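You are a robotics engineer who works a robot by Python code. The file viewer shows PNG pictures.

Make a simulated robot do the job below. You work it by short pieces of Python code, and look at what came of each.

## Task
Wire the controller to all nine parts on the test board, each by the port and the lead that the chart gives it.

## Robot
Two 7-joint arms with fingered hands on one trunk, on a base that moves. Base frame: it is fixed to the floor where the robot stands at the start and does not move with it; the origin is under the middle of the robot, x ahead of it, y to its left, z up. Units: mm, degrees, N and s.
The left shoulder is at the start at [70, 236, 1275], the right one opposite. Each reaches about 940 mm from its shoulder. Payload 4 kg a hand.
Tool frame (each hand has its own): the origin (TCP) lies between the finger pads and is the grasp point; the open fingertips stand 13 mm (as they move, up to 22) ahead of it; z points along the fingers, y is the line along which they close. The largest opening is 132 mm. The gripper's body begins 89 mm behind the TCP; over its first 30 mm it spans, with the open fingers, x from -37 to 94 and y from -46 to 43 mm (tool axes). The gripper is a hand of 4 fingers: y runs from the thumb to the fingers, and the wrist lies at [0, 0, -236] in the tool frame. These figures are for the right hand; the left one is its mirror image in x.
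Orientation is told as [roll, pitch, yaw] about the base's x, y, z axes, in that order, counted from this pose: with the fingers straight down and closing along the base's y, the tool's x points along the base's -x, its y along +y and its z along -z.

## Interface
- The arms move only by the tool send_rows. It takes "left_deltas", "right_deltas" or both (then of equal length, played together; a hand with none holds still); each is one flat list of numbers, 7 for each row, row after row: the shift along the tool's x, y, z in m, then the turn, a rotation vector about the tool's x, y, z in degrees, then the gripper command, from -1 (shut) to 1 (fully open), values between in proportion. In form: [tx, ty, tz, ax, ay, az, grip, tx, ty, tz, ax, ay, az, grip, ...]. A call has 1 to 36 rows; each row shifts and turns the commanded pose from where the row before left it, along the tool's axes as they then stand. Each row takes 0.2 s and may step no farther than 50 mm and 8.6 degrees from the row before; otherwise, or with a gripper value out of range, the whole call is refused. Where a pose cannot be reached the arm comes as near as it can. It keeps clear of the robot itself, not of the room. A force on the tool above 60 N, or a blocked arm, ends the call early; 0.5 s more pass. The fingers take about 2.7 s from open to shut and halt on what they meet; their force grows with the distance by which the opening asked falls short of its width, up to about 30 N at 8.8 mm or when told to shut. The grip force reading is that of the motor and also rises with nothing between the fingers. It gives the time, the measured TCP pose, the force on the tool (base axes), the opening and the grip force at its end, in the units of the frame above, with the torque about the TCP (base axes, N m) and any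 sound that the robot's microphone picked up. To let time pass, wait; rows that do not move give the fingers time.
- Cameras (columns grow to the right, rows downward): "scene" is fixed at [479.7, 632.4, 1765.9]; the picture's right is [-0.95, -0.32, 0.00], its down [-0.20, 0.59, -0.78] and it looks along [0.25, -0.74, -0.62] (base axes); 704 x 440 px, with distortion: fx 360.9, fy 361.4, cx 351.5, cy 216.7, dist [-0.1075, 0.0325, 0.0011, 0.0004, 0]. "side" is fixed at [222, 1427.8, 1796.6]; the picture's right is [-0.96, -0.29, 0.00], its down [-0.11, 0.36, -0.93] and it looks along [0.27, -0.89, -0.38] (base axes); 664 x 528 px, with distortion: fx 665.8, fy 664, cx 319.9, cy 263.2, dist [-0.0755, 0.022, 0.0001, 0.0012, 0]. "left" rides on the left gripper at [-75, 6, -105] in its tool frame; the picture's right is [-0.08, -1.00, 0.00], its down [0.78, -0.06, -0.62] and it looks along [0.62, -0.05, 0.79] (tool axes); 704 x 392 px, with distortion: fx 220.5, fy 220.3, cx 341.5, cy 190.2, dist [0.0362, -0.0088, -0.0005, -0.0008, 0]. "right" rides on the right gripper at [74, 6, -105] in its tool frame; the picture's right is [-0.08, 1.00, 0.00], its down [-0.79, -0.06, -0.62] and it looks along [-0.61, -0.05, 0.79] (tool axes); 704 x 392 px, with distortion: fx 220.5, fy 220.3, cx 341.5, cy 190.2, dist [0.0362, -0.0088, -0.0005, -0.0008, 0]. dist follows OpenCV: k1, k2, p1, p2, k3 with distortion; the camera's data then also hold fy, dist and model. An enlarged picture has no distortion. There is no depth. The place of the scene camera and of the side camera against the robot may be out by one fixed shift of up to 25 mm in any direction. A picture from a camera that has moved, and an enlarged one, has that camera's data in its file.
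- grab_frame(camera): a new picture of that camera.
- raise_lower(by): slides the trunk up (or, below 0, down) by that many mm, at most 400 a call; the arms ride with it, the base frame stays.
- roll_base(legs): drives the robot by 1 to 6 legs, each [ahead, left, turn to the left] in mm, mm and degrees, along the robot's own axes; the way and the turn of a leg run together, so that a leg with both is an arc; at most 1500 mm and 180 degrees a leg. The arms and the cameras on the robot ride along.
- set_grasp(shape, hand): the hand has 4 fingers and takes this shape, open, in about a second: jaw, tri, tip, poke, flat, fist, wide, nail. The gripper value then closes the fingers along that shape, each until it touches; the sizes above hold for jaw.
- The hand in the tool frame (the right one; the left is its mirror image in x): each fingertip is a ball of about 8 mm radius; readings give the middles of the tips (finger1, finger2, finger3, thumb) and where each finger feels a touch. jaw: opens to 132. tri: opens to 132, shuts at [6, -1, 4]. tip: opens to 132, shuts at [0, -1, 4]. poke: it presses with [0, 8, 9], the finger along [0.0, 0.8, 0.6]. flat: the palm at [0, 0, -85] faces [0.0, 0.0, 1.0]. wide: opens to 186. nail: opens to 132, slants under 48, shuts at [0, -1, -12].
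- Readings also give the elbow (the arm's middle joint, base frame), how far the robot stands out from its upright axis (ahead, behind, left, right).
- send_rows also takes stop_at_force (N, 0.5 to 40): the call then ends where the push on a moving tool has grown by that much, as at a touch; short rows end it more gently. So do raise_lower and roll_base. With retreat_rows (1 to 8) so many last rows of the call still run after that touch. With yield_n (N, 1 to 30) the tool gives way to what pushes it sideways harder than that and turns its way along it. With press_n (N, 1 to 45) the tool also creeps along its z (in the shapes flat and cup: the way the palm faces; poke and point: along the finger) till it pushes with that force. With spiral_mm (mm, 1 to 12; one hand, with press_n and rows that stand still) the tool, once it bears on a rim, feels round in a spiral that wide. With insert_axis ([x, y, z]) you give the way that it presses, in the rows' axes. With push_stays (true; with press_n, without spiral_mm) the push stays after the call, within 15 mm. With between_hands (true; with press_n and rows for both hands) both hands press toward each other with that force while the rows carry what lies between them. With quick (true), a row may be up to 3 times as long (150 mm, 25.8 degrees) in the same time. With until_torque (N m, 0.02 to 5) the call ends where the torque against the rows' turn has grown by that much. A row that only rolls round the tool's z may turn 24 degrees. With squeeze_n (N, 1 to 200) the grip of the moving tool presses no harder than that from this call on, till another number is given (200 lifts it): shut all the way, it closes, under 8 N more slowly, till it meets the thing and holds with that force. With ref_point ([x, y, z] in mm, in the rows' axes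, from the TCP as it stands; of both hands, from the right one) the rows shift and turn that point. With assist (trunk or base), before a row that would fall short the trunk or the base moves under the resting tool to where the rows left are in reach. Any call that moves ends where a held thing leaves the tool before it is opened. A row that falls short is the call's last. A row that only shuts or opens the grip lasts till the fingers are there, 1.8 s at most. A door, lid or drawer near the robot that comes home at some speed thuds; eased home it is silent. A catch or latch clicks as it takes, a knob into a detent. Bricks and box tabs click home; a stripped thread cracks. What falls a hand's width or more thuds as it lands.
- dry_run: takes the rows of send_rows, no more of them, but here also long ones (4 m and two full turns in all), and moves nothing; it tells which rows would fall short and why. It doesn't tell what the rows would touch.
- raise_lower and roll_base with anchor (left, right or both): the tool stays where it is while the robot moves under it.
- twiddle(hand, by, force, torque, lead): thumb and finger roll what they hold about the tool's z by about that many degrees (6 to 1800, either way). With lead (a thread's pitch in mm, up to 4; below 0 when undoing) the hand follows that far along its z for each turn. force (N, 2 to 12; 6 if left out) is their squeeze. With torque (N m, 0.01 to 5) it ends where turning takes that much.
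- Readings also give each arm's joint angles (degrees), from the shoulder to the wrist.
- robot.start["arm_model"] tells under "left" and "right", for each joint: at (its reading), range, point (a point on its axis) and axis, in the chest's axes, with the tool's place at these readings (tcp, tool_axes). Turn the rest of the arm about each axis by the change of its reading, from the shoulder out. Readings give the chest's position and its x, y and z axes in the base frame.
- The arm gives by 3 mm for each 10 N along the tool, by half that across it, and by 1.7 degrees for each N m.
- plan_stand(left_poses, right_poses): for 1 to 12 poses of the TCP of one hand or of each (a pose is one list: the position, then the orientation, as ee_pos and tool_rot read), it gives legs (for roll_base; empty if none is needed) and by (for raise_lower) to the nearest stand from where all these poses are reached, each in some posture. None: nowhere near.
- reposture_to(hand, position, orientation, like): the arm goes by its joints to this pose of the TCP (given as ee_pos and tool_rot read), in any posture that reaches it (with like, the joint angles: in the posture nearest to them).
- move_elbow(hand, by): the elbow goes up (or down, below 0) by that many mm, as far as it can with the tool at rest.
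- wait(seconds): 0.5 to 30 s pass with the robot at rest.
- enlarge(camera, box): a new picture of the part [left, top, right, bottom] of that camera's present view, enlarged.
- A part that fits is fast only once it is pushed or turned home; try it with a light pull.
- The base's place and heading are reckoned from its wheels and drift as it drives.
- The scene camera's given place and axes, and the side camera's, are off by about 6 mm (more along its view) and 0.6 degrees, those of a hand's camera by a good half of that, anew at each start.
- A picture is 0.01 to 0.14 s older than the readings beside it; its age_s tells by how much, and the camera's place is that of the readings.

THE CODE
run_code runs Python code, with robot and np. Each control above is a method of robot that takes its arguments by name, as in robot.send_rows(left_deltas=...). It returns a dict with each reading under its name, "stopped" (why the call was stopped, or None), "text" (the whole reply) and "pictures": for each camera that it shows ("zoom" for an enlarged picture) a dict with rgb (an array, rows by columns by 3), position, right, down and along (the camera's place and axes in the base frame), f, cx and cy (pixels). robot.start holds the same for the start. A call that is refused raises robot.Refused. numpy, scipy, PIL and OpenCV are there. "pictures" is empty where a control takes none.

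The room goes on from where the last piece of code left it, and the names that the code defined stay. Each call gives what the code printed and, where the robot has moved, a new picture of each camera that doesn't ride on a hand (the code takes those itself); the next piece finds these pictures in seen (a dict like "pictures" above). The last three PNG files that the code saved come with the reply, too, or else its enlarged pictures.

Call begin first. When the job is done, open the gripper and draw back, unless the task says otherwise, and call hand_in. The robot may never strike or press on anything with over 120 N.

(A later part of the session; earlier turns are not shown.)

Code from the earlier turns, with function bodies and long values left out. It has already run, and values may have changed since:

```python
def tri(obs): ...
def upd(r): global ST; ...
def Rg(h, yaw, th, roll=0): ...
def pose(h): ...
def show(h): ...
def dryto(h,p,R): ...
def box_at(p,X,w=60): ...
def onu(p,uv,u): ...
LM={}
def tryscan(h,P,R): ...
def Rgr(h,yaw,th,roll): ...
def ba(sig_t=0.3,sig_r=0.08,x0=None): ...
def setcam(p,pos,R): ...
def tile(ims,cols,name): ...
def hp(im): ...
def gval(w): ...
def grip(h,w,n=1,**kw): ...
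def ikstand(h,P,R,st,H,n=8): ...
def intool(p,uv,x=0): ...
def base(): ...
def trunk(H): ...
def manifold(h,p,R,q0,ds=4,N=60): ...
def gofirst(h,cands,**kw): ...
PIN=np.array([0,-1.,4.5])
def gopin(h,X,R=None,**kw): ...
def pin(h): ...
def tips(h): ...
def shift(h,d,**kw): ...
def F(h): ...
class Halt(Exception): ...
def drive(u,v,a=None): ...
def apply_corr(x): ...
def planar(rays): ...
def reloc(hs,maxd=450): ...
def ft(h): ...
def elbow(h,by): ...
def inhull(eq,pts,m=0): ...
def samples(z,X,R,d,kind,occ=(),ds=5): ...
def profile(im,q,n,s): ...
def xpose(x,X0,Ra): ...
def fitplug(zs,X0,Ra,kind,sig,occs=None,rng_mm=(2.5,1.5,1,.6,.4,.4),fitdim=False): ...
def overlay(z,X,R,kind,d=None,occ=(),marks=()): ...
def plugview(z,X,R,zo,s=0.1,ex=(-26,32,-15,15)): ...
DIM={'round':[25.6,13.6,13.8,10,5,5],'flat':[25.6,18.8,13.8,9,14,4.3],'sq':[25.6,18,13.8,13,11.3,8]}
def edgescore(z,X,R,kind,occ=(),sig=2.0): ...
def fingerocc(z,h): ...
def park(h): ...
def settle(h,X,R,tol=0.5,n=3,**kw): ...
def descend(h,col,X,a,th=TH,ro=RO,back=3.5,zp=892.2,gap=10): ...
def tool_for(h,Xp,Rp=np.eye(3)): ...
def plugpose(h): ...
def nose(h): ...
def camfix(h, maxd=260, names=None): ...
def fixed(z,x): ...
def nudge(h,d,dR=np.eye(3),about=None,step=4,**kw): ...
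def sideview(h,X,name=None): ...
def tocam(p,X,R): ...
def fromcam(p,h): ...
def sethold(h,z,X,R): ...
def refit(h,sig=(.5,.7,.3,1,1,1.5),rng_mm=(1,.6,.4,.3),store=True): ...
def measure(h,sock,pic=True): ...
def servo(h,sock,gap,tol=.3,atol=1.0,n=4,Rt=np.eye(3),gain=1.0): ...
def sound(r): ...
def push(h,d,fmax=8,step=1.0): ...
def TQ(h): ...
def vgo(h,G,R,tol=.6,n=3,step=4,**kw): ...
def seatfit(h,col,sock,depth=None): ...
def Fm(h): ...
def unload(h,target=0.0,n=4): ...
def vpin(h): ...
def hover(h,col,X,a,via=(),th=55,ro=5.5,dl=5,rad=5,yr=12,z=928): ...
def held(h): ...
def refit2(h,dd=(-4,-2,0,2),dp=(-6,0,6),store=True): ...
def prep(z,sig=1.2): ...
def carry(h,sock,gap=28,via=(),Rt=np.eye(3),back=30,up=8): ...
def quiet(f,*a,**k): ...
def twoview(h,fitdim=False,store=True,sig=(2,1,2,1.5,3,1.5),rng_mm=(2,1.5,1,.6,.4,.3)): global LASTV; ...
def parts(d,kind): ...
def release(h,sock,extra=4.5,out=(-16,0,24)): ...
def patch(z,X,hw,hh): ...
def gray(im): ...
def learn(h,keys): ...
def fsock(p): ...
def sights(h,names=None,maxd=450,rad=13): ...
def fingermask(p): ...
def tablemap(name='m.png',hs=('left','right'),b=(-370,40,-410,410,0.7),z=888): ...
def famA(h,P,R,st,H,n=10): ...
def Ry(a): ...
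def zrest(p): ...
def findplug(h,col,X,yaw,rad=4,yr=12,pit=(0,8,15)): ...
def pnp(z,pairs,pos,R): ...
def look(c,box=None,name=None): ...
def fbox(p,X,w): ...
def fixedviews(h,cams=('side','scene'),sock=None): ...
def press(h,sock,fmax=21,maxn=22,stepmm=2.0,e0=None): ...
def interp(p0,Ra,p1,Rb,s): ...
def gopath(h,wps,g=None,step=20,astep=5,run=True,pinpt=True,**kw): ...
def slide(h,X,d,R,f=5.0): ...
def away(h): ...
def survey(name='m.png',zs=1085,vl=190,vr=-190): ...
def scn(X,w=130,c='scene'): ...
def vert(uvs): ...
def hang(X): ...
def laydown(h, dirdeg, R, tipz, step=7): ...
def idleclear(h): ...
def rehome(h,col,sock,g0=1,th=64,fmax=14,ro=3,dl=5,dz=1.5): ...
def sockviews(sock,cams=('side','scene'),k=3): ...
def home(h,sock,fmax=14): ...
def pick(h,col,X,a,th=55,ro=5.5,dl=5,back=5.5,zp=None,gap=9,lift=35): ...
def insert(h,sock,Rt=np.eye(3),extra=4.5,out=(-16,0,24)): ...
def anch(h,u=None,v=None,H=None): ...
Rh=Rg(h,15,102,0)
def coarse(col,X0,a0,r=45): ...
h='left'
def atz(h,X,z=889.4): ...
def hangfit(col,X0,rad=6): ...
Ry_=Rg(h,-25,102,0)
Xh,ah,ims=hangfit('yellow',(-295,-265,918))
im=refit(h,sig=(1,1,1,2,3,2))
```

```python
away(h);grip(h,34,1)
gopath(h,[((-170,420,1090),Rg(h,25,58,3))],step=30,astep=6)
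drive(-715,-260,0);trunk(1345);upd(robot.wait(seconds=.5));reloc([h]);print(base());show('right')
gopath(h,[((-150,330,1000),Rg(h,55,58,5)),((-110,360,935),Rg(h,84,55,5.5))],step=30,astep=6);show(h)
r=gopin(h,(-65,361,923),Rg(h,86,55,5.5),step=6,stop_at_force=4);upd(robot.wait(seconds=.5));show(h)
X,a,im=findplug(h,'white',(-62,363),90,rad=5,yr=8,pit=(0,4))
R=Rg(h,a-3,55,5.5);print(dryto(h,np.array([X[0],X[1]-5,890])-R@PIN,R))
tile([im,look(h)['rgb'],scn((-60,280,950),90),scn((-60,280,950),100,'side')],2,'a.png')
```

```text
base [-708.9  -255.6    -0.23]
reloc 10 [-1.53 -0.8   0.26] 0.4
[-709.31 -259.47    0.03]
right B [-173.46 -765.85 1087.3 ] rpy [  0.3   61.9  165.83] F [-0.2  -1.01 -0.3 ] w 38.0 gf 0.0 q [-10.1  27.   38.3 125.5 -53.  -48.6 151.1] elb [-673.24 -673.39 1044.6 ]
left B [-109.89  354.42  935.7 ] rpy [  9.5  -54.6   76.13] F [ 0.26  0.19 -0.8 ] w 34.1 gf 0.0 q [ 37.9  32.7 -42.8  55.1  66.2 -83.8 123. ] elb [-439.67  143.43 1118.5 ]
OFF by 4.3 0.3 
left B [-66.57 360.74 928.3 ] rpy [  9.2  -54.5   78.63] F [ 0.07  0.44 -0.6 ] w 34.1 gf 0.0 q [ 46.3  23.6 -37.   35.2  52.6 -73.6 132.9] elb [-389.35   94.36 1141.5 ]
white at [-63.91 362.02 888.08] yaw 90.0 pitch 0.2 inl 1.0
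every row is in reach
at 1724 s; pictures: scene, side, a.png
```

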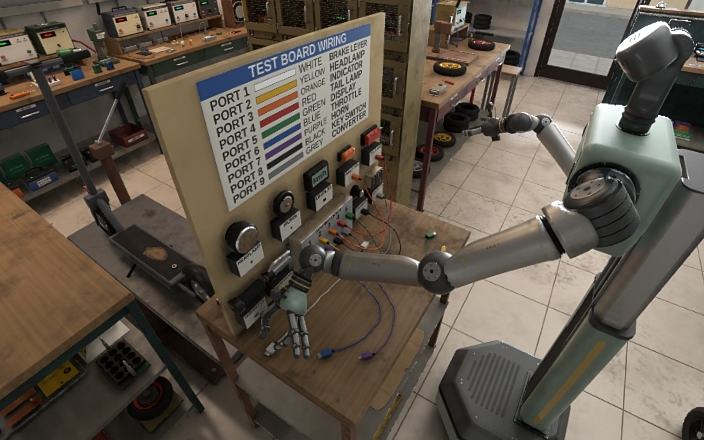

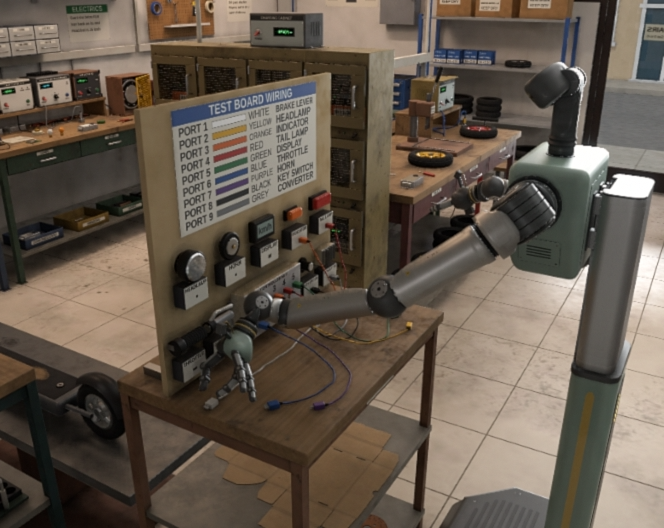

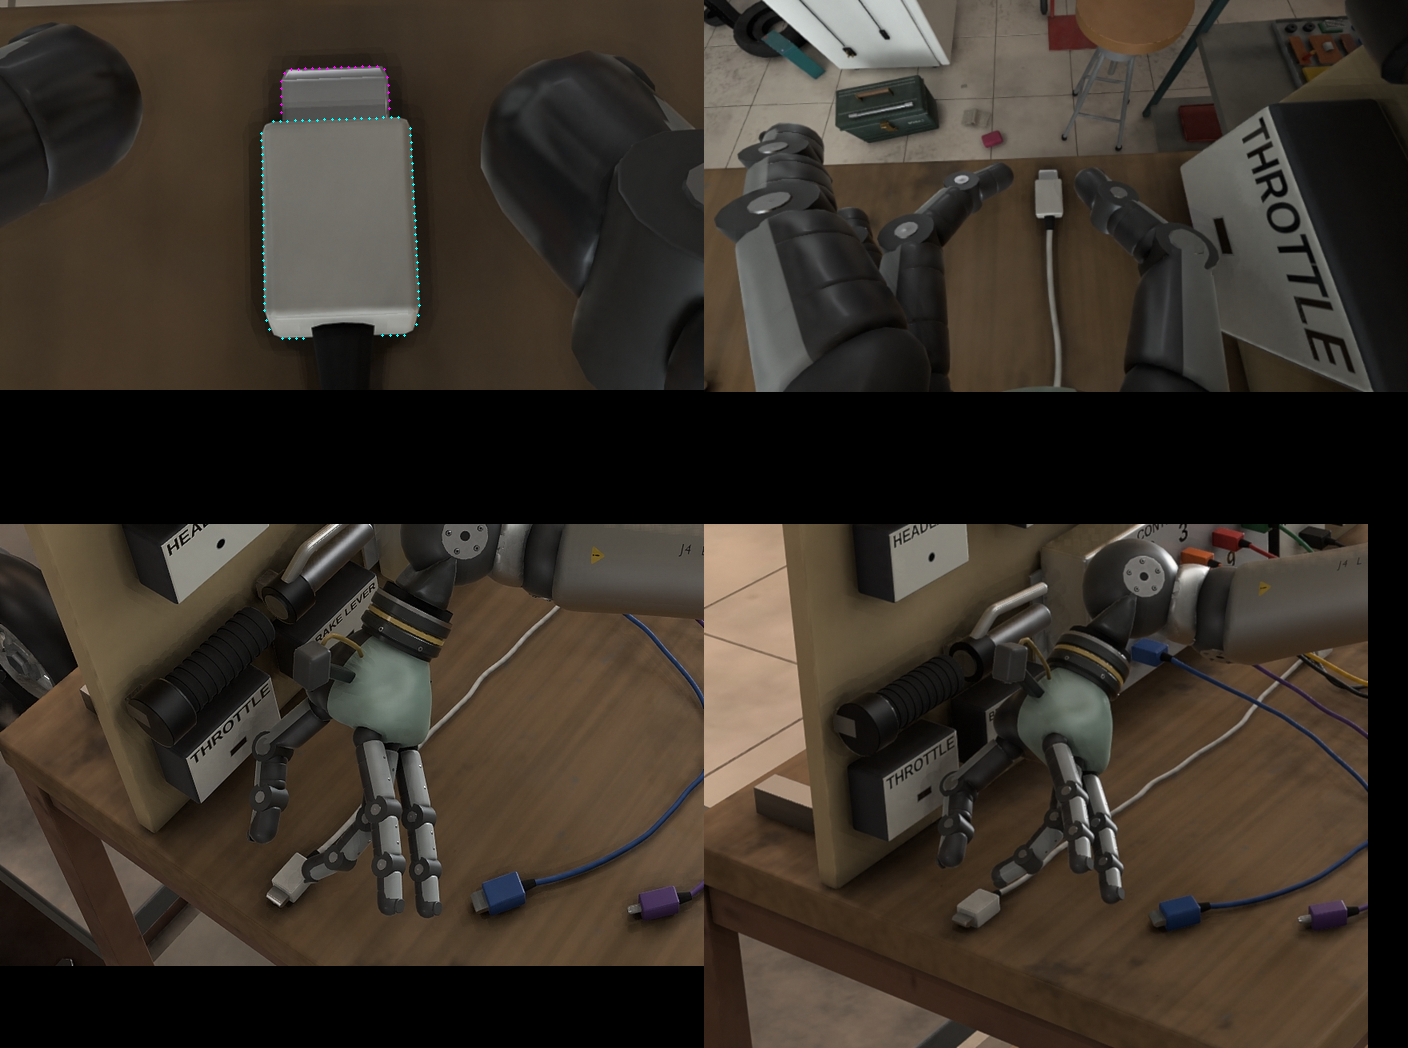

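```python
upd(robot.raise_lower(by=-25,anchor=h));upd(robot.wait(seconds=.5));show(h)
X,a,im=findplug(h,'white',X,a,rad=3.75,yr=4,pit=(0,))
ims=pick(h,'white',X,a,th=55,ro=5.5,dl=-2,back=6,lift=28);idleclear(h)
gopath(h,[((-80,400,935),Rg(h,78,58,5)),((-88,480,945),Rg(h,65,62,4)),((-95,570,975),Rg(h,55,68,3))],step=8,astep=4);upd(robot.wait(seconds=.5));show(h)
tile(ims+[scn((-100,50,900),100),scn((-100,50,920),120,'side')],2,'a.png')
```

```text
left B [-66.82 360.87 928.6 ] rpy [  9.3  -54.6   78.53] F [ 0.22 -0.03 -0.2 ] w 34.1 gf 0.1 q [ 46.6  26.1 -39.5  40.   56.5 -78.2 128.8] elb [-393.45  106.6  1117.1 ]
white at [-63.86 362.04 888.14] yaw 90.0 pitch 0.3 inl 1.0
STOPPED stopped in row 1 (left hand): the force on the tool changed by as much as was asked; the commanded pose now lies on the row's line, as far along as the tool got
pin err [ 1.54 -0.85  1.42] tips z [929.   893.69 891.74 890.85] F [-0.68 -0.84  2.2 ]
white at [-63.24 361.82 888.43] yaw 90.2 pitch 1.1 inl 1.0
pinch will be [-6.7 -0.9  4.2]
(15.4, 11.1) [None, [-0.2, 9.3, 4.8], None, [-0.2, -9.8, 2.8]]
refit [-0.27 -1.74  0.2   0.89  0.05 -2.98] inl 1.0 130
refit [-0.03 -0.    0.03  0.1  -0.04  0.03] inl 1.0 128
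pinch in plug [-5.9 -0.   4.5] lean 56.7 y axis [-0.5  4.5]
clearance of tips behind the plug front [-0.4  9.8 24.8 11.1] lateral [ 80.  16.  82. -14.] z [31.  5. -8.  4.]
left B [-98.17 567.48 976.  ] rpy [  7.2  -67.5   48.53] F [ 0.22 -0.03  0.  ] w 15.5 gf 11.3 q [ 17.7  43.7   4.8  60.6  12.  -36.7 129.4] elb [-535.91  215.46 1094.8 ]
at 1741 s; pictures: scene, side, a.png
```

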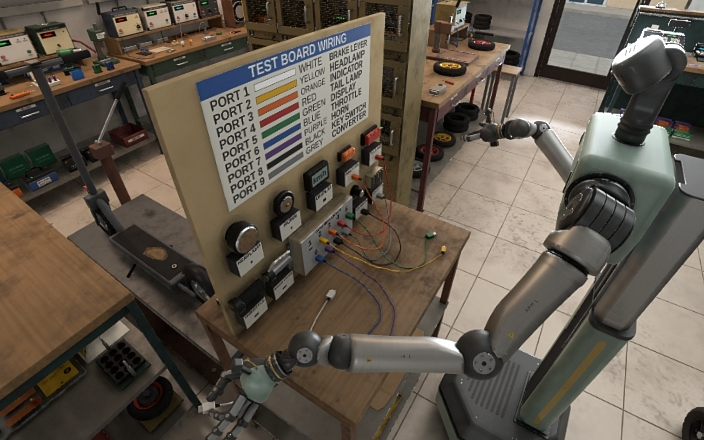

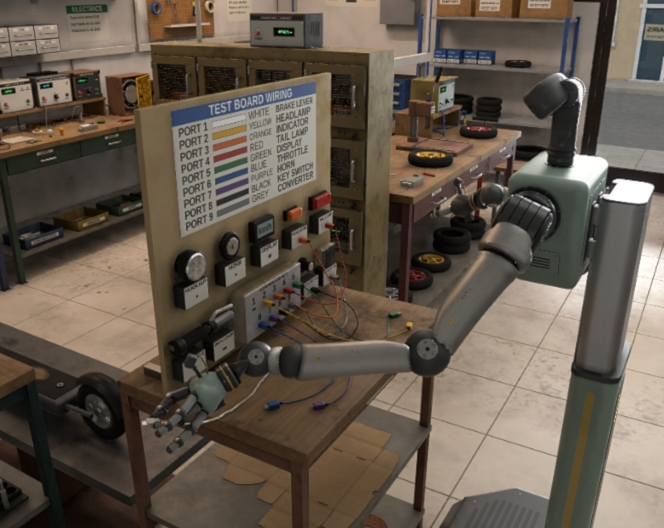

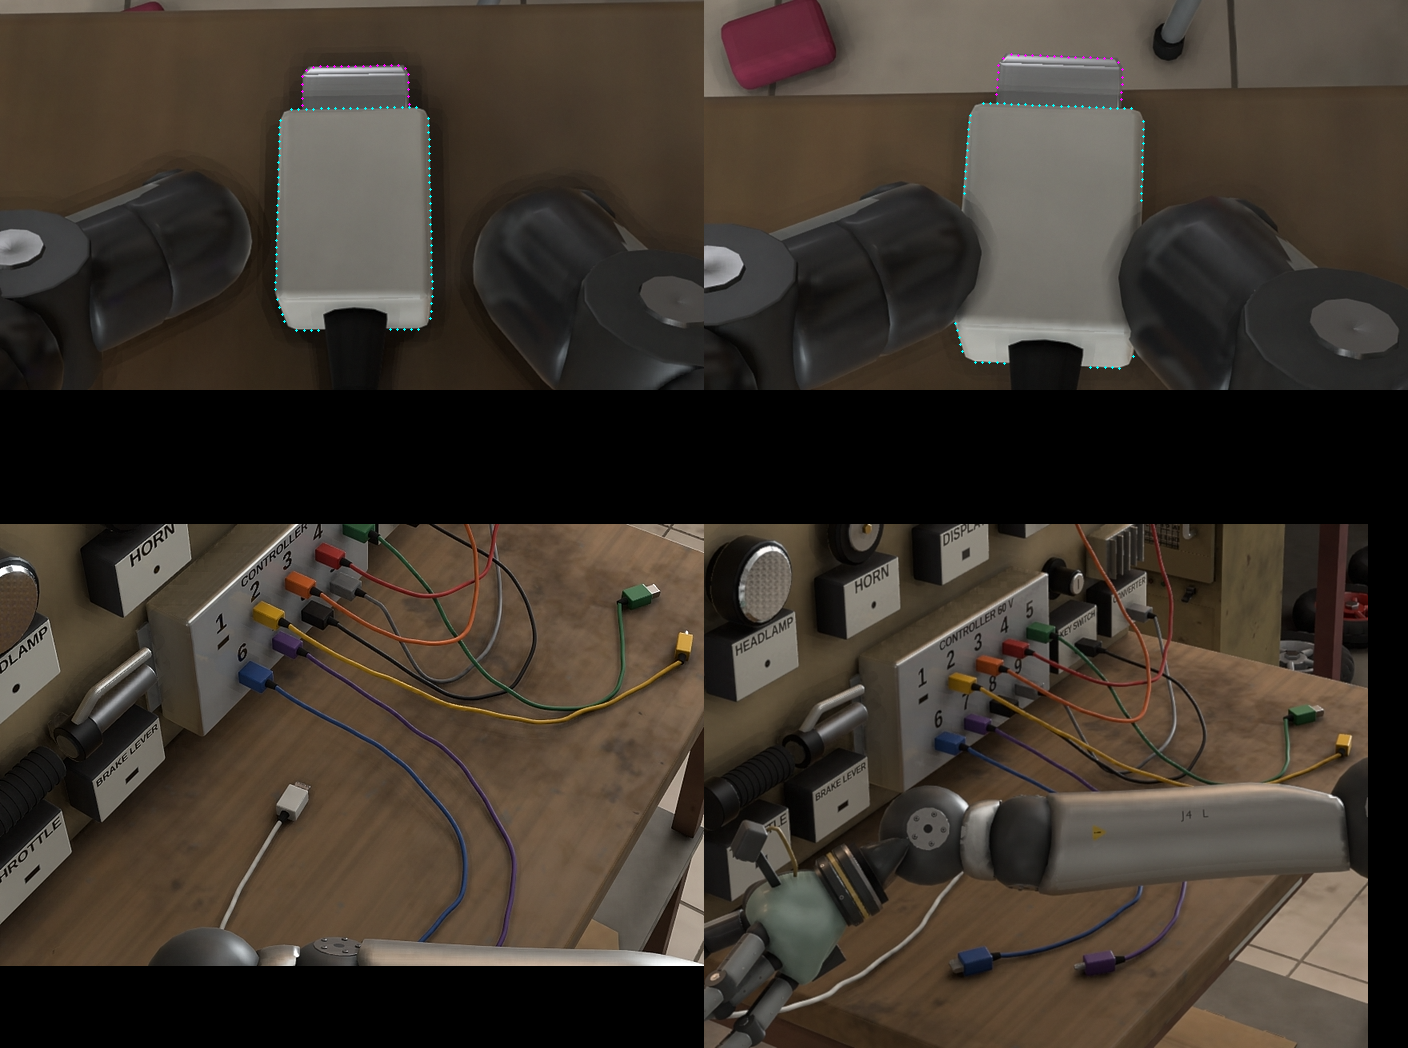

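```python
gopath(h,[((-120,550,1090),Rg(h,45,78,0)),((-135,490,1150),Rg(h,40,82,0))],step=10,astep=4)
anch(h,-880,-70,1440)
gopath(h,[((-120,360,1260),Rg(h,25,92,0)),((-100,250,1335),Rg(h,15,100,0)),((-85,210,1420),Rh),((-92,358,1410),Rh),((-92,358,1385),Rh)],step=13,astep=4);upd(robot.wait(seconds=4));show(h)
Xh,ah,ims=hangfit('white',(-120,352,918));tile(ims,1,'a.png')
```

```text
base [-881.42  -66.22    0.13] H 1440.1999999999998
left B [-138.46  488.89 1152.9 ] rpy [  2.3  -82.1   37.63] F [ 0.46 -0.8   0.1 ] w 16.0 gf 11.2 q [ 21.6  23.5  -9.1  78.   36.5 -29.4 105.6] elb [-661.33  304.35 1152.3 ]
left B [ -95.92  358.02 1383.4 ] rpy [-178.8   -77.8  -166.07] F [-0.26 -0.5  -0.9 ] w 15.6 gf 11.4 q [ 27.2  28.2  -8.5  96.3  15.9 -25.6 110.3] elb [-640.24  331.09 1179.3 ]
hang [-176.5  415.   995.7] [10.9, 10.9] [(4.45, 120), (4.35, 110), (4.26, 100), (4.17, 130), (4.16, 90)]
at 1773 s; pictures: scene, side, a.png
```

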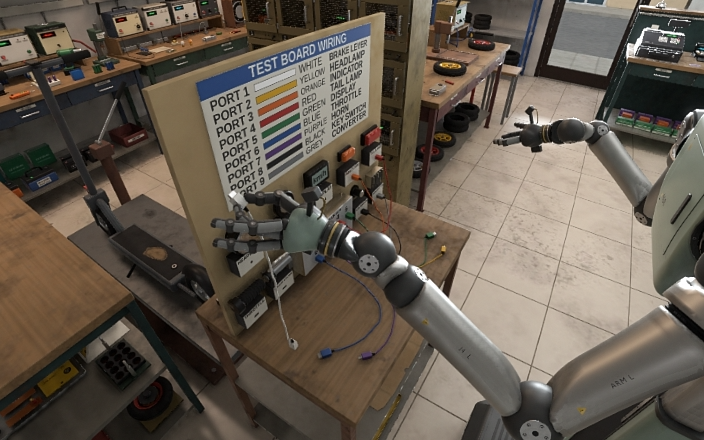

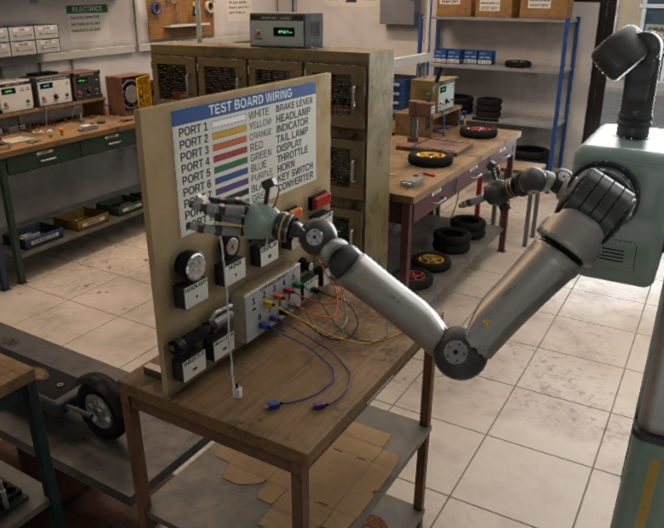

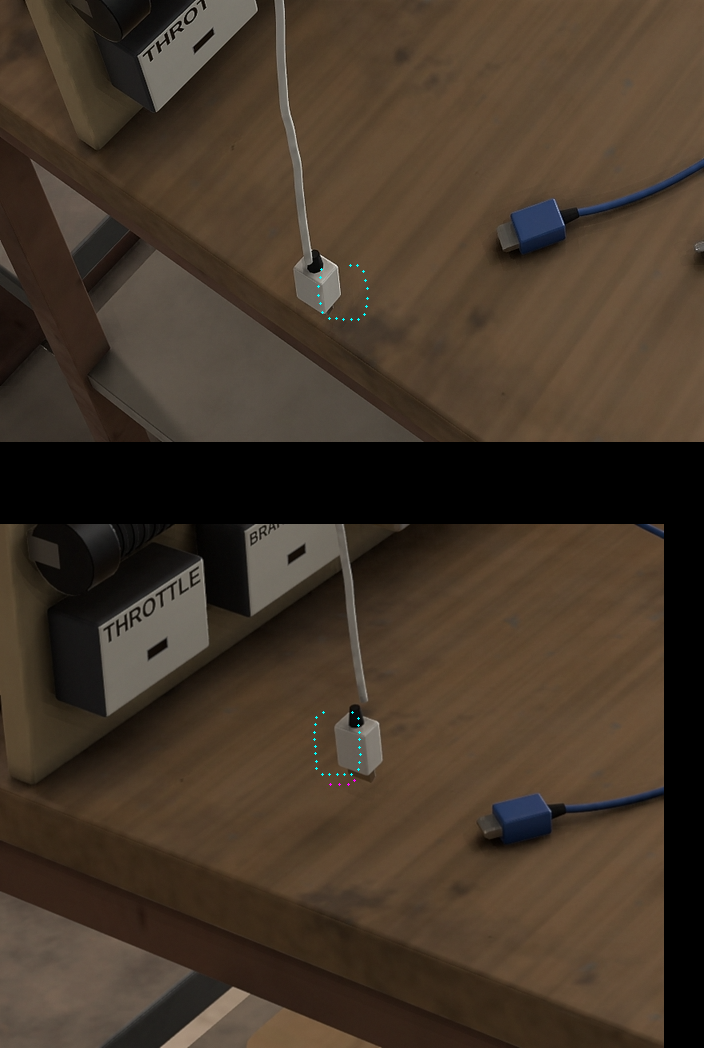

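```python
upd(robot.wait(seconds=20))
for i in range(3):
    Xh,ah,ims=hangfit('white',(-120,352,918));upd(robot.wait(seconds=.5))
tile(ims,1,'a.png')
```

```text
hang [-122.1  354.2  919.5] [0.9, 0.9] [(10.4, 110), (10.29, 100), (10.22, 90), (9.99, 120), (9.97, 150)]
hang [-122.   354.2  919.4] [0.9, 0.9] [(10.42, 110), (10.29, 100), (10.23, 90), (10.01, 120), (9.96, 150)]
hang [-122.1  354.2  919.5] [0.9, 0.9] [(10.41, 110), (10.3, 100), (10.22, 90), (10.0, 120), (9.96, 150)]
at 1797 s; pictures: scene, side, a.png
```

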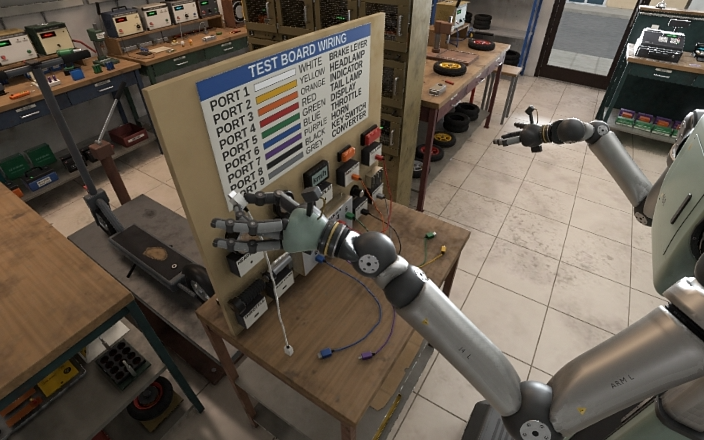

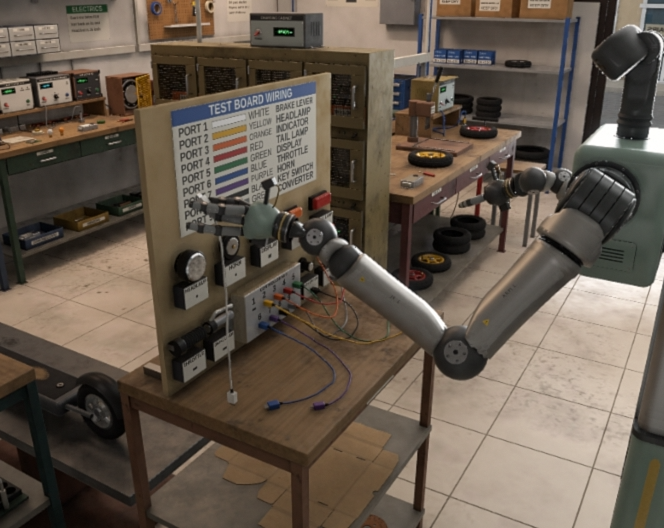

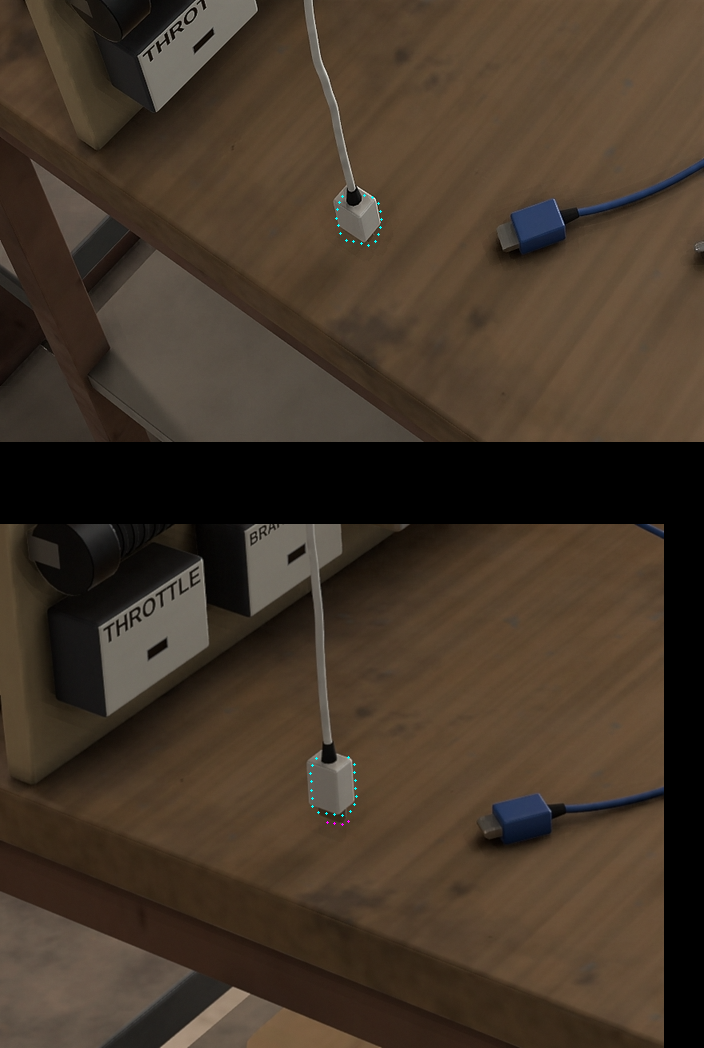

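```python
laydown(h,-103,Rh,899);upd(robot.wait(seconds=.5));im0=scn((-130,300,900),70)
gopath(h,[((-150,130,1200),Rg(h,6,84,0)),((-150,96,1090),Rg(h,2,62,3))],step=12,astep=4)
anch(h,-760,-40,1400);upd(robot.wait(seconds=.5));show('right');reloc([h])
carry(h,'p1',35)
refit(h,sig=(1,1,1,2,3,2),rng_mm=(1.5,1,.6,.4,.3));im=refit(h);held(h);idleclear(h)
tile([im]+fixedviews(h,sock='p1')+[scn((-150,220,920),110)],2,'a.png')
```

```text
base [-763.49  -39.13    0.03] H 1400.9999999999998
left B [-157.96   94.98 1093.3 ] rpy [  6.7  -61.6   -4.17] F [ 0.06 -0.19 -0.9 ] w 15.8 gf 11.0 q [  9.2  12.6 -40.9 119.8  59.6 -57.9  69.2] elb [-617.32  248.77 1068.5 ]
right B [-224.82 -542.83 1143.  ] rpy [  0.1   61.9  165.53] F [-0.19  0.26  0.4 ] w 38.0 gf 0.0 q [-10.3  26.9  38.2 125.5 -52.6 -48.5 150.7] elb [-724.23 -448.26 1101.2 ]
reloc 6 [-0.41  5.07  0.15] 0.7
left B [ -66.79   98.83 1015.3 ] rpy [  8.3  -56.7   -6.32] F [ 0.45  0.25 -0.2 ] w 15.4 gf 11.2 q [ 14.1   6.4 -29.1  96.9  30.4 -53.1  87.7] elb [-582.58  219.47 1071.6 ]
refit [ 0.39 -0.33  0.2   2.74 -4.59  0.28] inl 1.0 134
refit [ 0.    0.    0.01  0.06 -0.1   0.02] inl 1.0 134
pinch in plug [-5.9  0.6  4.7] lean 51.8 y axis [-0.   1.6]
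clearance of tips behind the plug front [-3.5 11.4 25.2 10.8] lateral [ 80.  15.  81. -16.] z [ 25.   3. -12.   2.]
at 1818 s; pictures: scene, side, a.png
```

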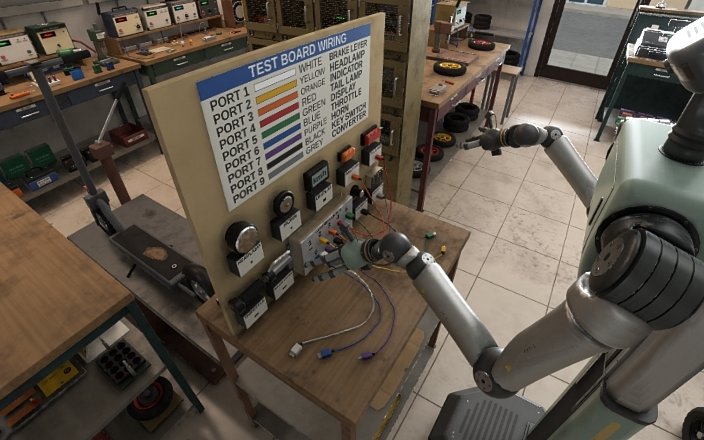

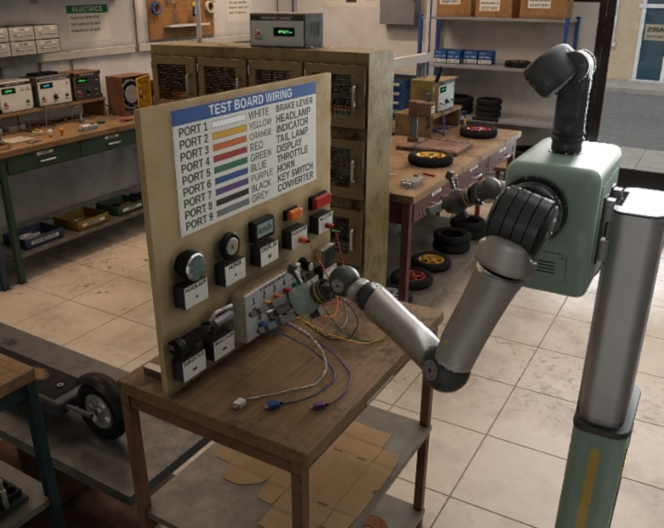

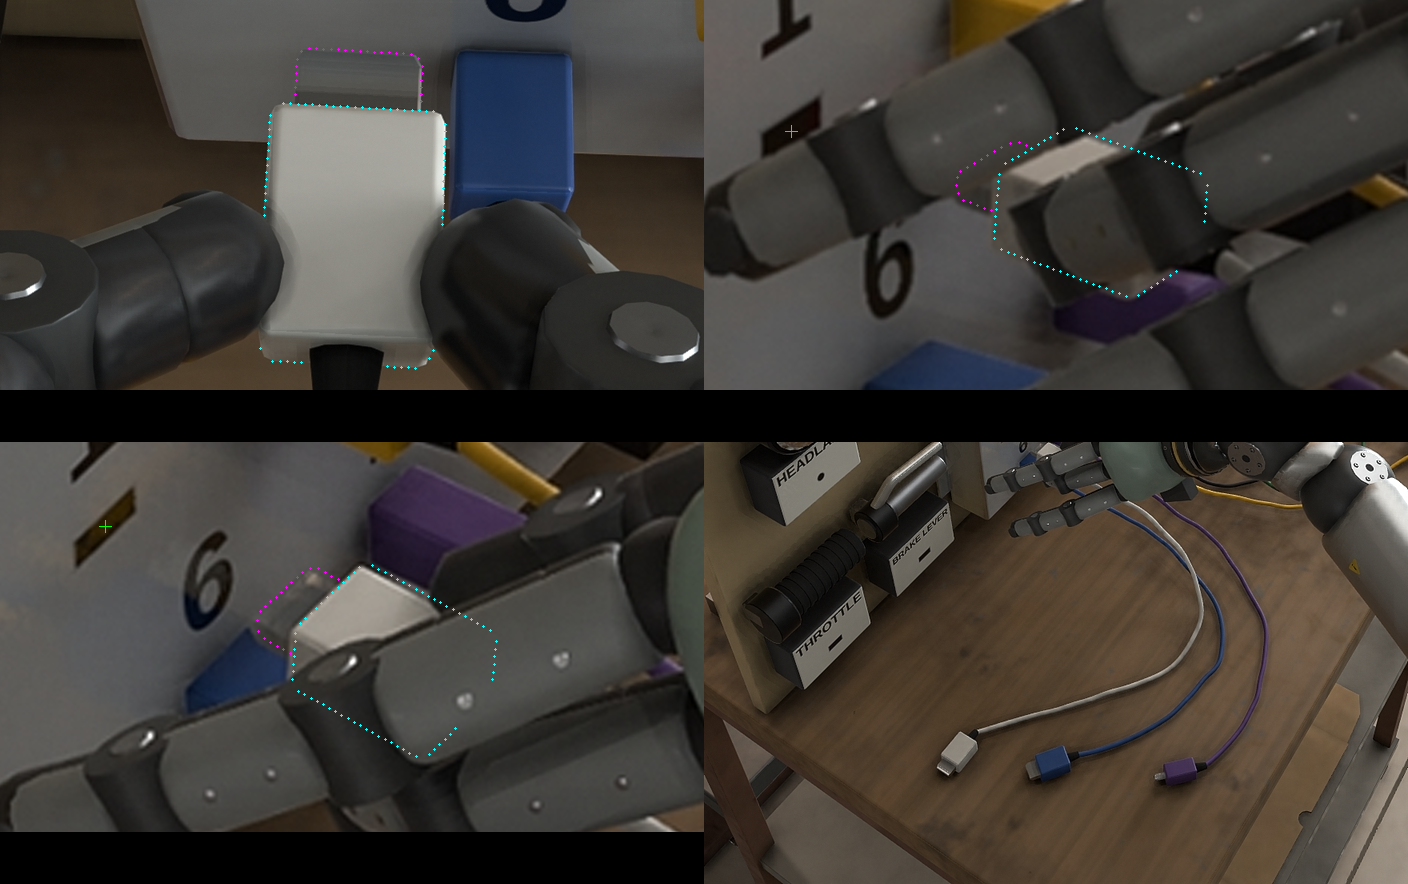

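```python
ps=[]
for c in ('scene','side'):
    p=look(c);ps.append(look(c,fbox(p,(10,190,1015),56)))
p=look(h);ps.append(look(h,box_at(p,np.array([10,190,1015.]),110)))
tile([p['rgb'] for p in ps],2,'a.png');print([p['rgb'].shape for p in ps])
```

```text
[(442, 704, 3), (524, 664, 3), (390, 704, 3)]
at 1818 s; pictures: a.png
```

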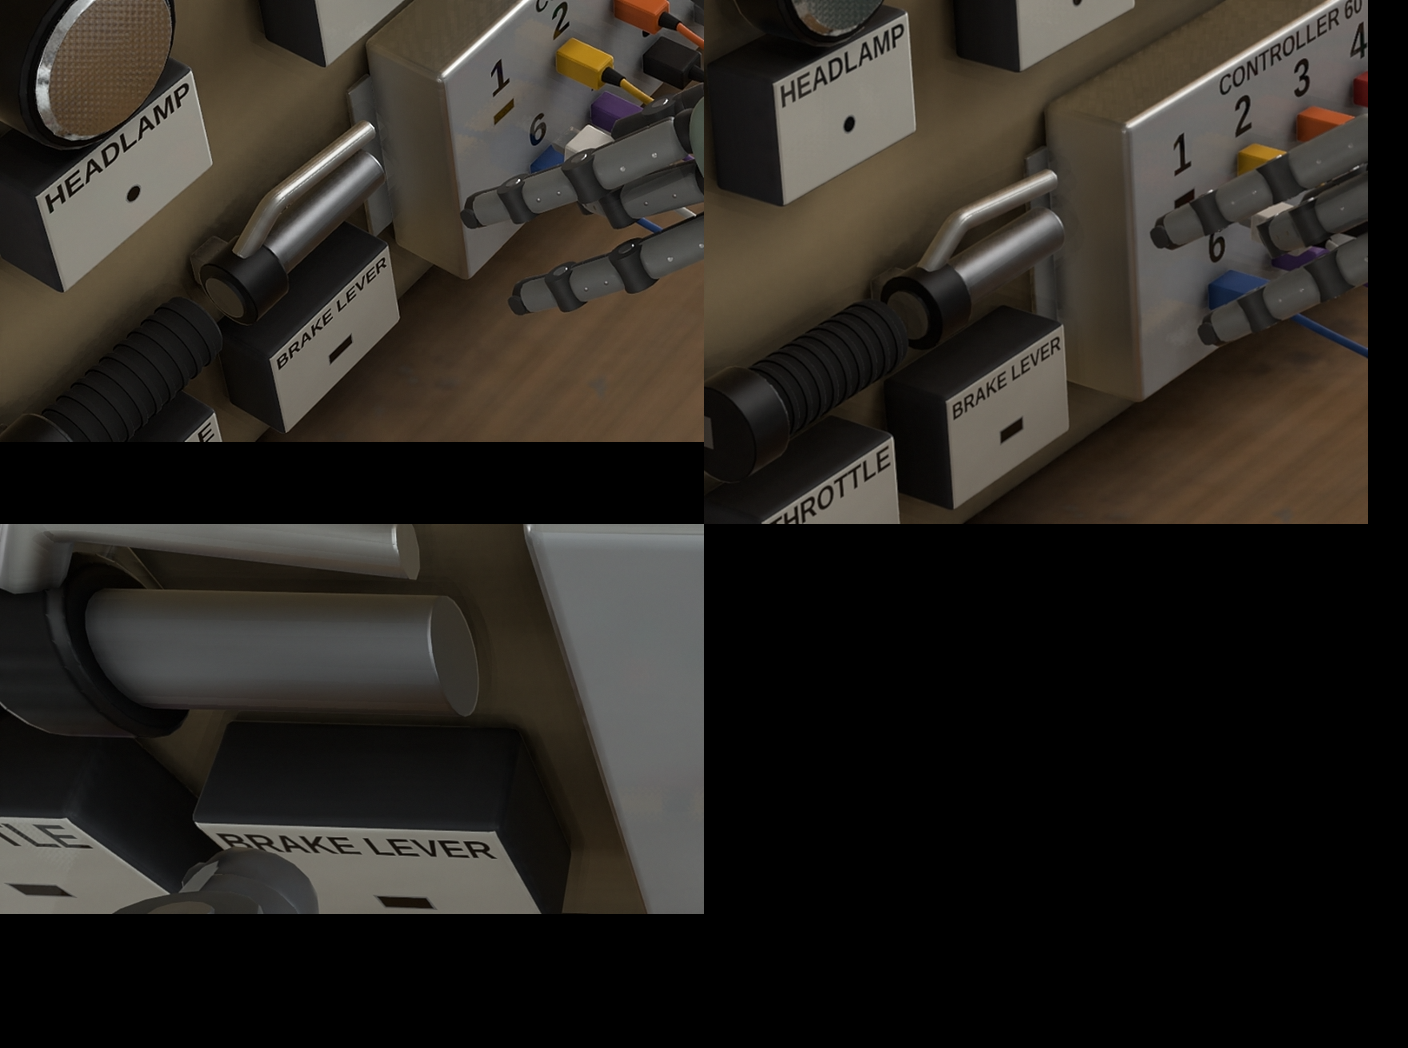

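```python
print('lever end',tri([(ps[0],(370,129)),(ps[1],(1051-704,178)),(ps[2],(407,551-524))]))
print('bar end',tri([(ps[0],(372,169)),(ps[1],(1050-704,227)),(ps[2],(455,656-524))]))
print('lever bend',tri([(ps[0],(282,194)),(ps[1],(962-704,218))]))
P,R=tool_for(h,LM['p1']-[DIM['flat'][0]/2,0,0]);P0,R0_=pose(h);print((tips(h)-P0)@R0_@R.T+P)
```

```text
lever end (array([  19.93,  164.87, 1043.17]), [0.3, 0.4, 0.3])
bar end (array([  20.98,  166.68, 1019.8 ]), [1.1, 0.1, 1.0])
lever bend (array([  25.91,  217.72, 1044.5 ]), [1.0, 1.0])
[[  -4.46  176.36 1033.2 ]
 [ -19.39  111.42 1012.08]
 [ -33.23  177.19  996.17]
 [ -18.85   79.94 1010.9 ]]
at 1818 s; pictures: none, as the robot has not moved
```

```python
servo(h,'p1',25,tol=1.2,n=2);refit(h,sig=(1,1,1,2,3,2));held(h)
insert(h,'p1')
```

```text
tip [-34.62  -0.36   2.56] rpy [ 3.  -5.1  0.2] F [ 0.4  0.2 -0.2] fix [ 0.6 -1.3 -0.7] 9
 tip [-25.69  -0.19  -0.15] rpy [-0.1  0.3  0.1] F [ 0.7 -0.1 -0.9] fix [-0.2 -1.6  0.8] 9
refit [ 0.02 -0.02  0.02  0.01  0.08 -0.03] inl 1.0 135
pinch in plug [-5.9  0.6  4.7] lean 51.9 y axis [-0.1  1.6]
 tip [-25.67  -0.22  -0.16] rpy [-0.1  0.4  0. ] F [ 0.7 -0.1 -0.9] fix [-0.2 -1.6  0.8] 9
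 tip [-11.33   0.01  -0.31] rpy [-0.1  0.4  0. ] F [ 0.2 -0.9 -0.1] fix [-0.2 -0.7  1.5] 8
 tip [-11.33   0.01  -0.3 ] rpy [-0.1  0.4  0. ] F [ 0.2 -0.9 -0.1] fix [-0.2 -0.7  1.5] 8
 tip [-5.7  -0.08 -0.09] rpy [-0.1  0.4 -0. ] F [-0.7 -0.   0.3] fix [ 0.3 -0.6 -0.8] 7
 tip [-3.7   0.18 -0.17] rpy [-0.1  0.3  0. ] F [-0.9 -0.2 -1.7] fix [ 0.9 -0.5  1.3] 8
 0 d -1.7/9 v 0.4 z -0.1 F [-0.8  0.6  0.1] Tz -0.01  
 1 d -0.0/9 v -0.2 z 0.4 F [-1.1 -0.4  0.8] Tz 0.02  
 2 d 1.6/9 v 0.2 z 0.1 F [-2.2 -0.8  0.4] Tz -0.05  
 3 d 2.7/9 v -0.1 z -0.0 F [-4.3  0.3  0. ] Tz 0.04  
 4 d 4.0/9 v -0.2 z -0.4 F [-6.2 -0.3  1. ] Tz 0.02  
 5 d 5.3/9 v -0.3 z -0.3 F [-10.3   1.2   2. ] Tz 0.01  
 6 d 6.0/9 v -0.3 z -0.1 F [-10.3   0.1   2.4] Tz -0.01  
 7 d 9.1/9 v -0.1 z -0.1 F [-7.2 -0.   1.8] Tz 0.01 ['heard: snap'] 
 pull [ 4.9 -0.6 -0.3] depth 7.6
  home d 9.7 [-10.2   0.2   0.6]  
  home d 10.1 [-13.5  -0.5   0.2]  
  home d 10.6 [-16.5  -0.7   1.5]  
 open (23.8, 0.0) [-0.3  0.4  0.2]
 gap white p1 0.3
SNAP True
at 1858 s; pictures: scene, side, a.png
```

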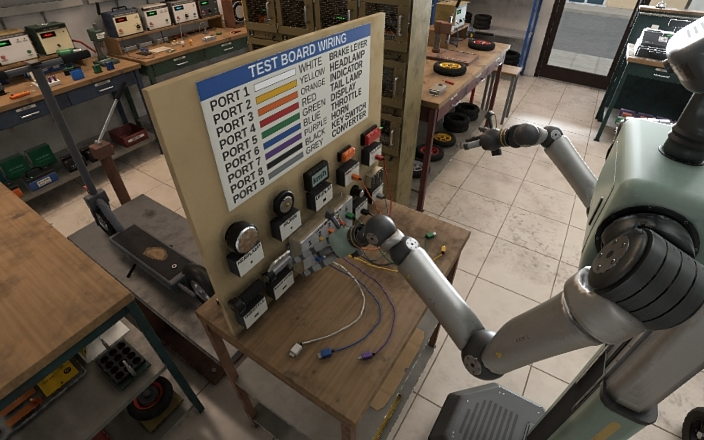

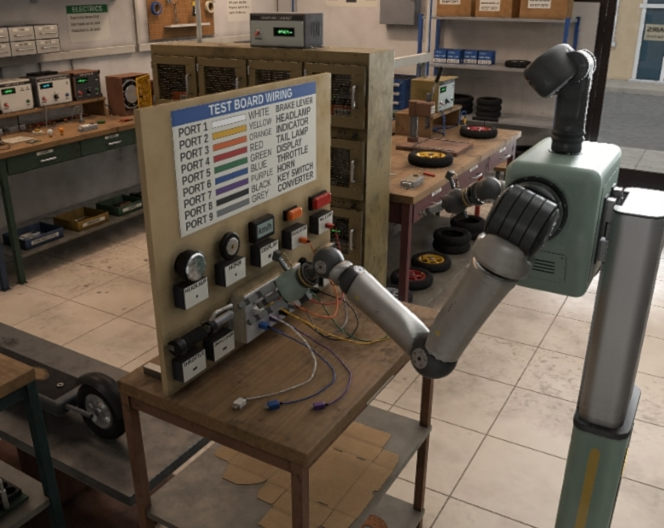

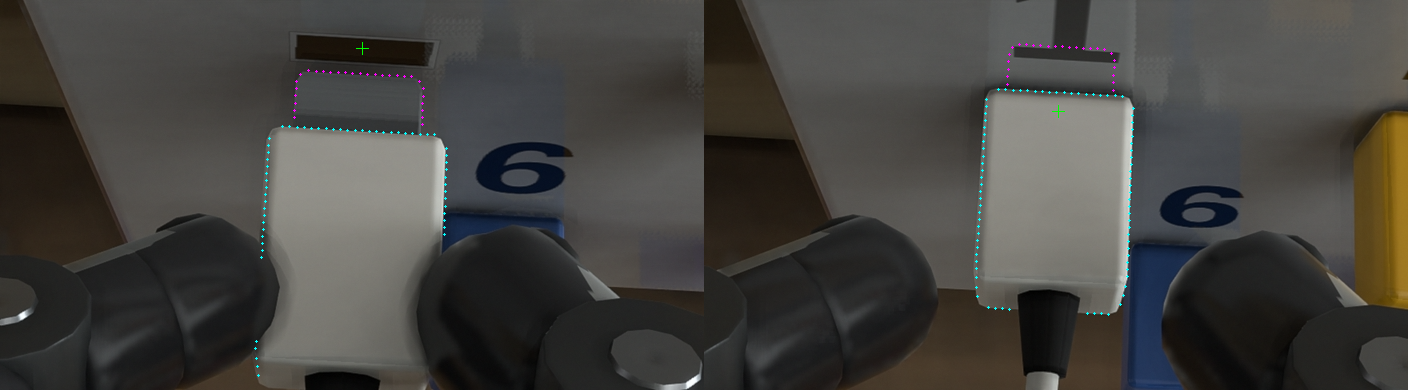

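```python
away(h);grip(h,36,1)
gopath(h,[((-170,420,1090),Rg(h,25,58,3))],step=30,astep=6)
drive(-720,-255,0);trunk(1340);upd(robot.wait(seconds=.5));print(base());show('right')
gopath(h,[((-150,300,1040),Rg(h,20,62,0))],step=30,astep=6);upd(robot.wait(seconds=.5));reloc([h])
c,a0=coarse('white',(-122,330),85,r=35)
gopath(h,[((-160,290,1000),Rg(h,55,58,5))],step=30,astep=6);show(h)
X,a,im=hover(h,'white',c,83,rad=7.5,yr=16);show(h)
R=Rg(h,a+7,57,6);print(dryto(h,np.array([X[0],X[1]-5,890])-R@PIN,R))
tile([im,scn((-150,280,900),90)],1,'a.png')
```

```text
base [-719.82 -249.14   -0.12]
[-719.75 -249.01   -0.02]
right B [-182.45 -754.67 1084.6 ] rpy [  0.3   61.9  165.58] F [-0.19  0.26 -0.2 ] w 38.0 gf 0.1 q [-10.2  27.2  38.4 125.5 -53.  -48.5 151.3] elb [-677.98 -663.77 1042.6 ]
reloc 7 [-0.66 -1.78  0.11] 0.28
coarse white [-120.7  326.2] 82.8 317.7
left B [-161.94  287.04 1002.1 ] rpy [  9.3 -57.9  46.7] F [0.57 0.18 0.3 ] w 35.0 gf 0.1 q [ 10.9  20.6  -8.5 103.3  80.5 -59.   65.4] elb [-561.77  100.85 1022.4 ]
white at [-120.74  326.59  889.63] yaw 90.8 pitch 0.8 inl 1.0
left B [-119.75  321.68  931.6 ] rpy [  9.8 -54.7  79.6] F [0.73 0.02 0.6 ] w 36.8 gf 0.0 q [ 44.    1.3  15.4  46.8  80.4 -25.2  81.4] elb [-391.78   -2.19 1114.1 ]
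every row is in reach
at 1874 s; pictures: scene, side, a.png
```

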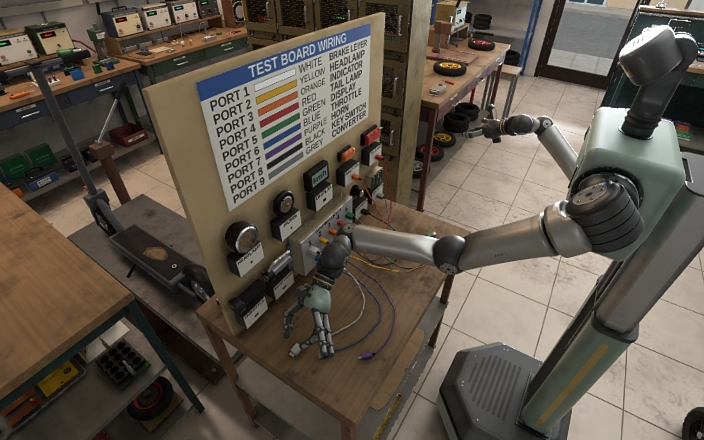

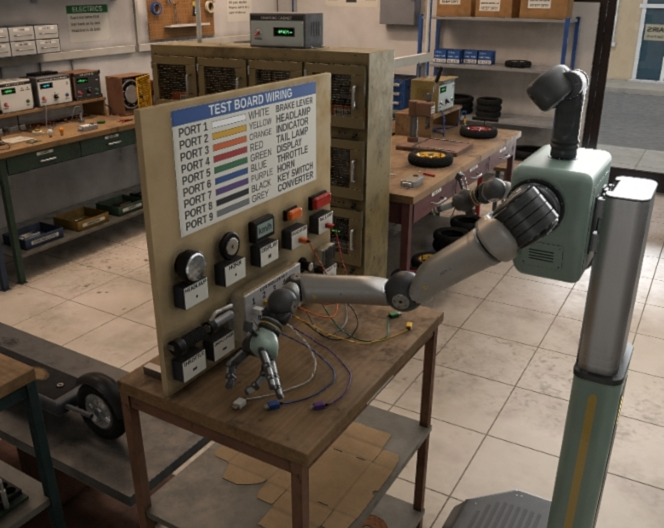

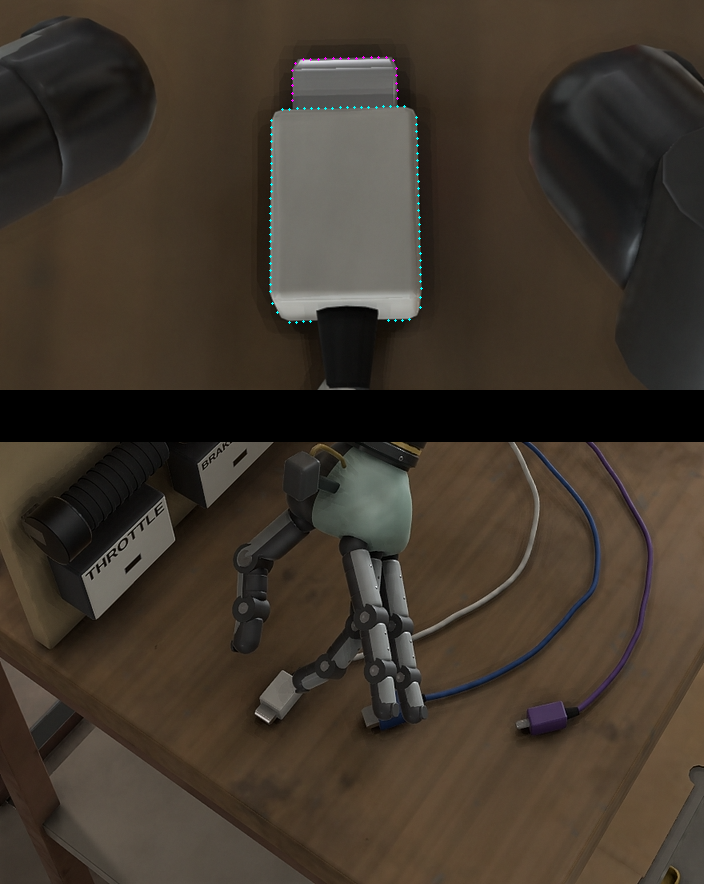

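```python
elbow(h,30)
ims=pick(h,'white',X,a,th=56,ro=6.5,dl=5.5,back=6);idleclear(h)
gopath(h,[((-140,300,990),Rg(h,60,58,5)),((-140,260,1010),Rg(h,25,58,5))],step=14,astep=5)
anch(h,-750,-60,1360);upd(robot.wait(seconds=.5));show('right');reloc([h])
carry(h,'brake',35)
refit(h,sig=(1,1,1,2,3,2),rng_mm=(1.5,1,.6,.4,.3));im=refit(h);held(h);idleclear(h);camfix(h)
tile([im]+fixedviews(h,sock='brake')+[scn((-150,220,920),110)],2,'a.png')
```

```text
elbow left [-368.48  -60.66 1144.3 ] [ 52.  -10.8  51.2  55.1  65.3   4.5  63.9] 
pin err [ 0.23 -0.25  0.67] tips z [933.86 895.91 896.44 891.33] F [ 0.5  -0.57  2.8 ]
white at [-120.97  327.46  887.52] yaw 90.8 pitch 0.8 inl 1.0
pinch will be [-7.2 -0.5  5.9]
(14.1, 11.0) [None, [0.5, 8.5, 4.8], None, [0.5, -10.6, 3.7]]
refit [ 0.01 -0.29  0.47  0.22 -0.21  1.27] inl 1.0 127
refit [-0.02  0.    0.03  0.05 -0.01  0.05] inl 1.0 125
pinch in plug [-6.9 -0.5  5.1] lean 56.7 y axis [-4.2  6. ]
clearance of tips behind the plug front [ 4.9 12.6 31.4 12. ] lateral [ 78.  14.  79. -17.] z [32.  6. -6.  3.]
base [-749.95 -220.74    0.1 ] H 1360.2
left B [-144.04  259.93 1014.6 ] rpy [  9.8 -57.9  17. ] F [-0.03 -0.22  0.  ] w 14.2 gf 11.1 q [  9.7 -10.9  30.4 111.4  11.9 -54.7  61.8] elb [-595.26  -37.54 1025.7 ]
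right B [-210.8  -727.89 1102.9 ] rpy [  0.3  62.  165.8] F [ 0.59 -0.86 -0.9 ] w 38.0 gf 0.0 q [-10.2  27.   38.3 125.6 -52.9 -48.6 151.1] elb [-708.88 -633.6  1058.9 ]
reloc 6 [0.43 1.17 0.  ] 0.35
left B [-57.59 212.38 949.3 ] rpy [ 10.8 -56.3  -4.8] F [-0.03  0.41 -0.5 ] w 14.2 gf 10.6 q [ 17.2  -5.9  37.4  90.6 -20.5 -49.   70.7] elb [-552.91   -7.09 1034.7 ]
refit [ 0.34  0.25  0.11  0.23 -0.13 -0.06] inl 1.0 124
refit [-0.01 -0.    0.   -0.    0.   -0.  ] inl 1.0 127
pinch in plug [-7.2 -0.7  5. ] lean 56.5 y axis [-4.4  5.8]
clearance of tips behind the plug front [ 5.7 13.2 31.8 12.6] lateral [ 79.  14.  79. -15.] z [32.  6. -7.  4.]
camfix ['throttle', 'brake', 'brakeL', 'brakeR', 'throttleL', 'throttleR'] [ 1.02 -0.76 -0.15 -0.14 -0.1  -0.05] res 0.09
at 1896 s; pictures: scene, side, a.png
```

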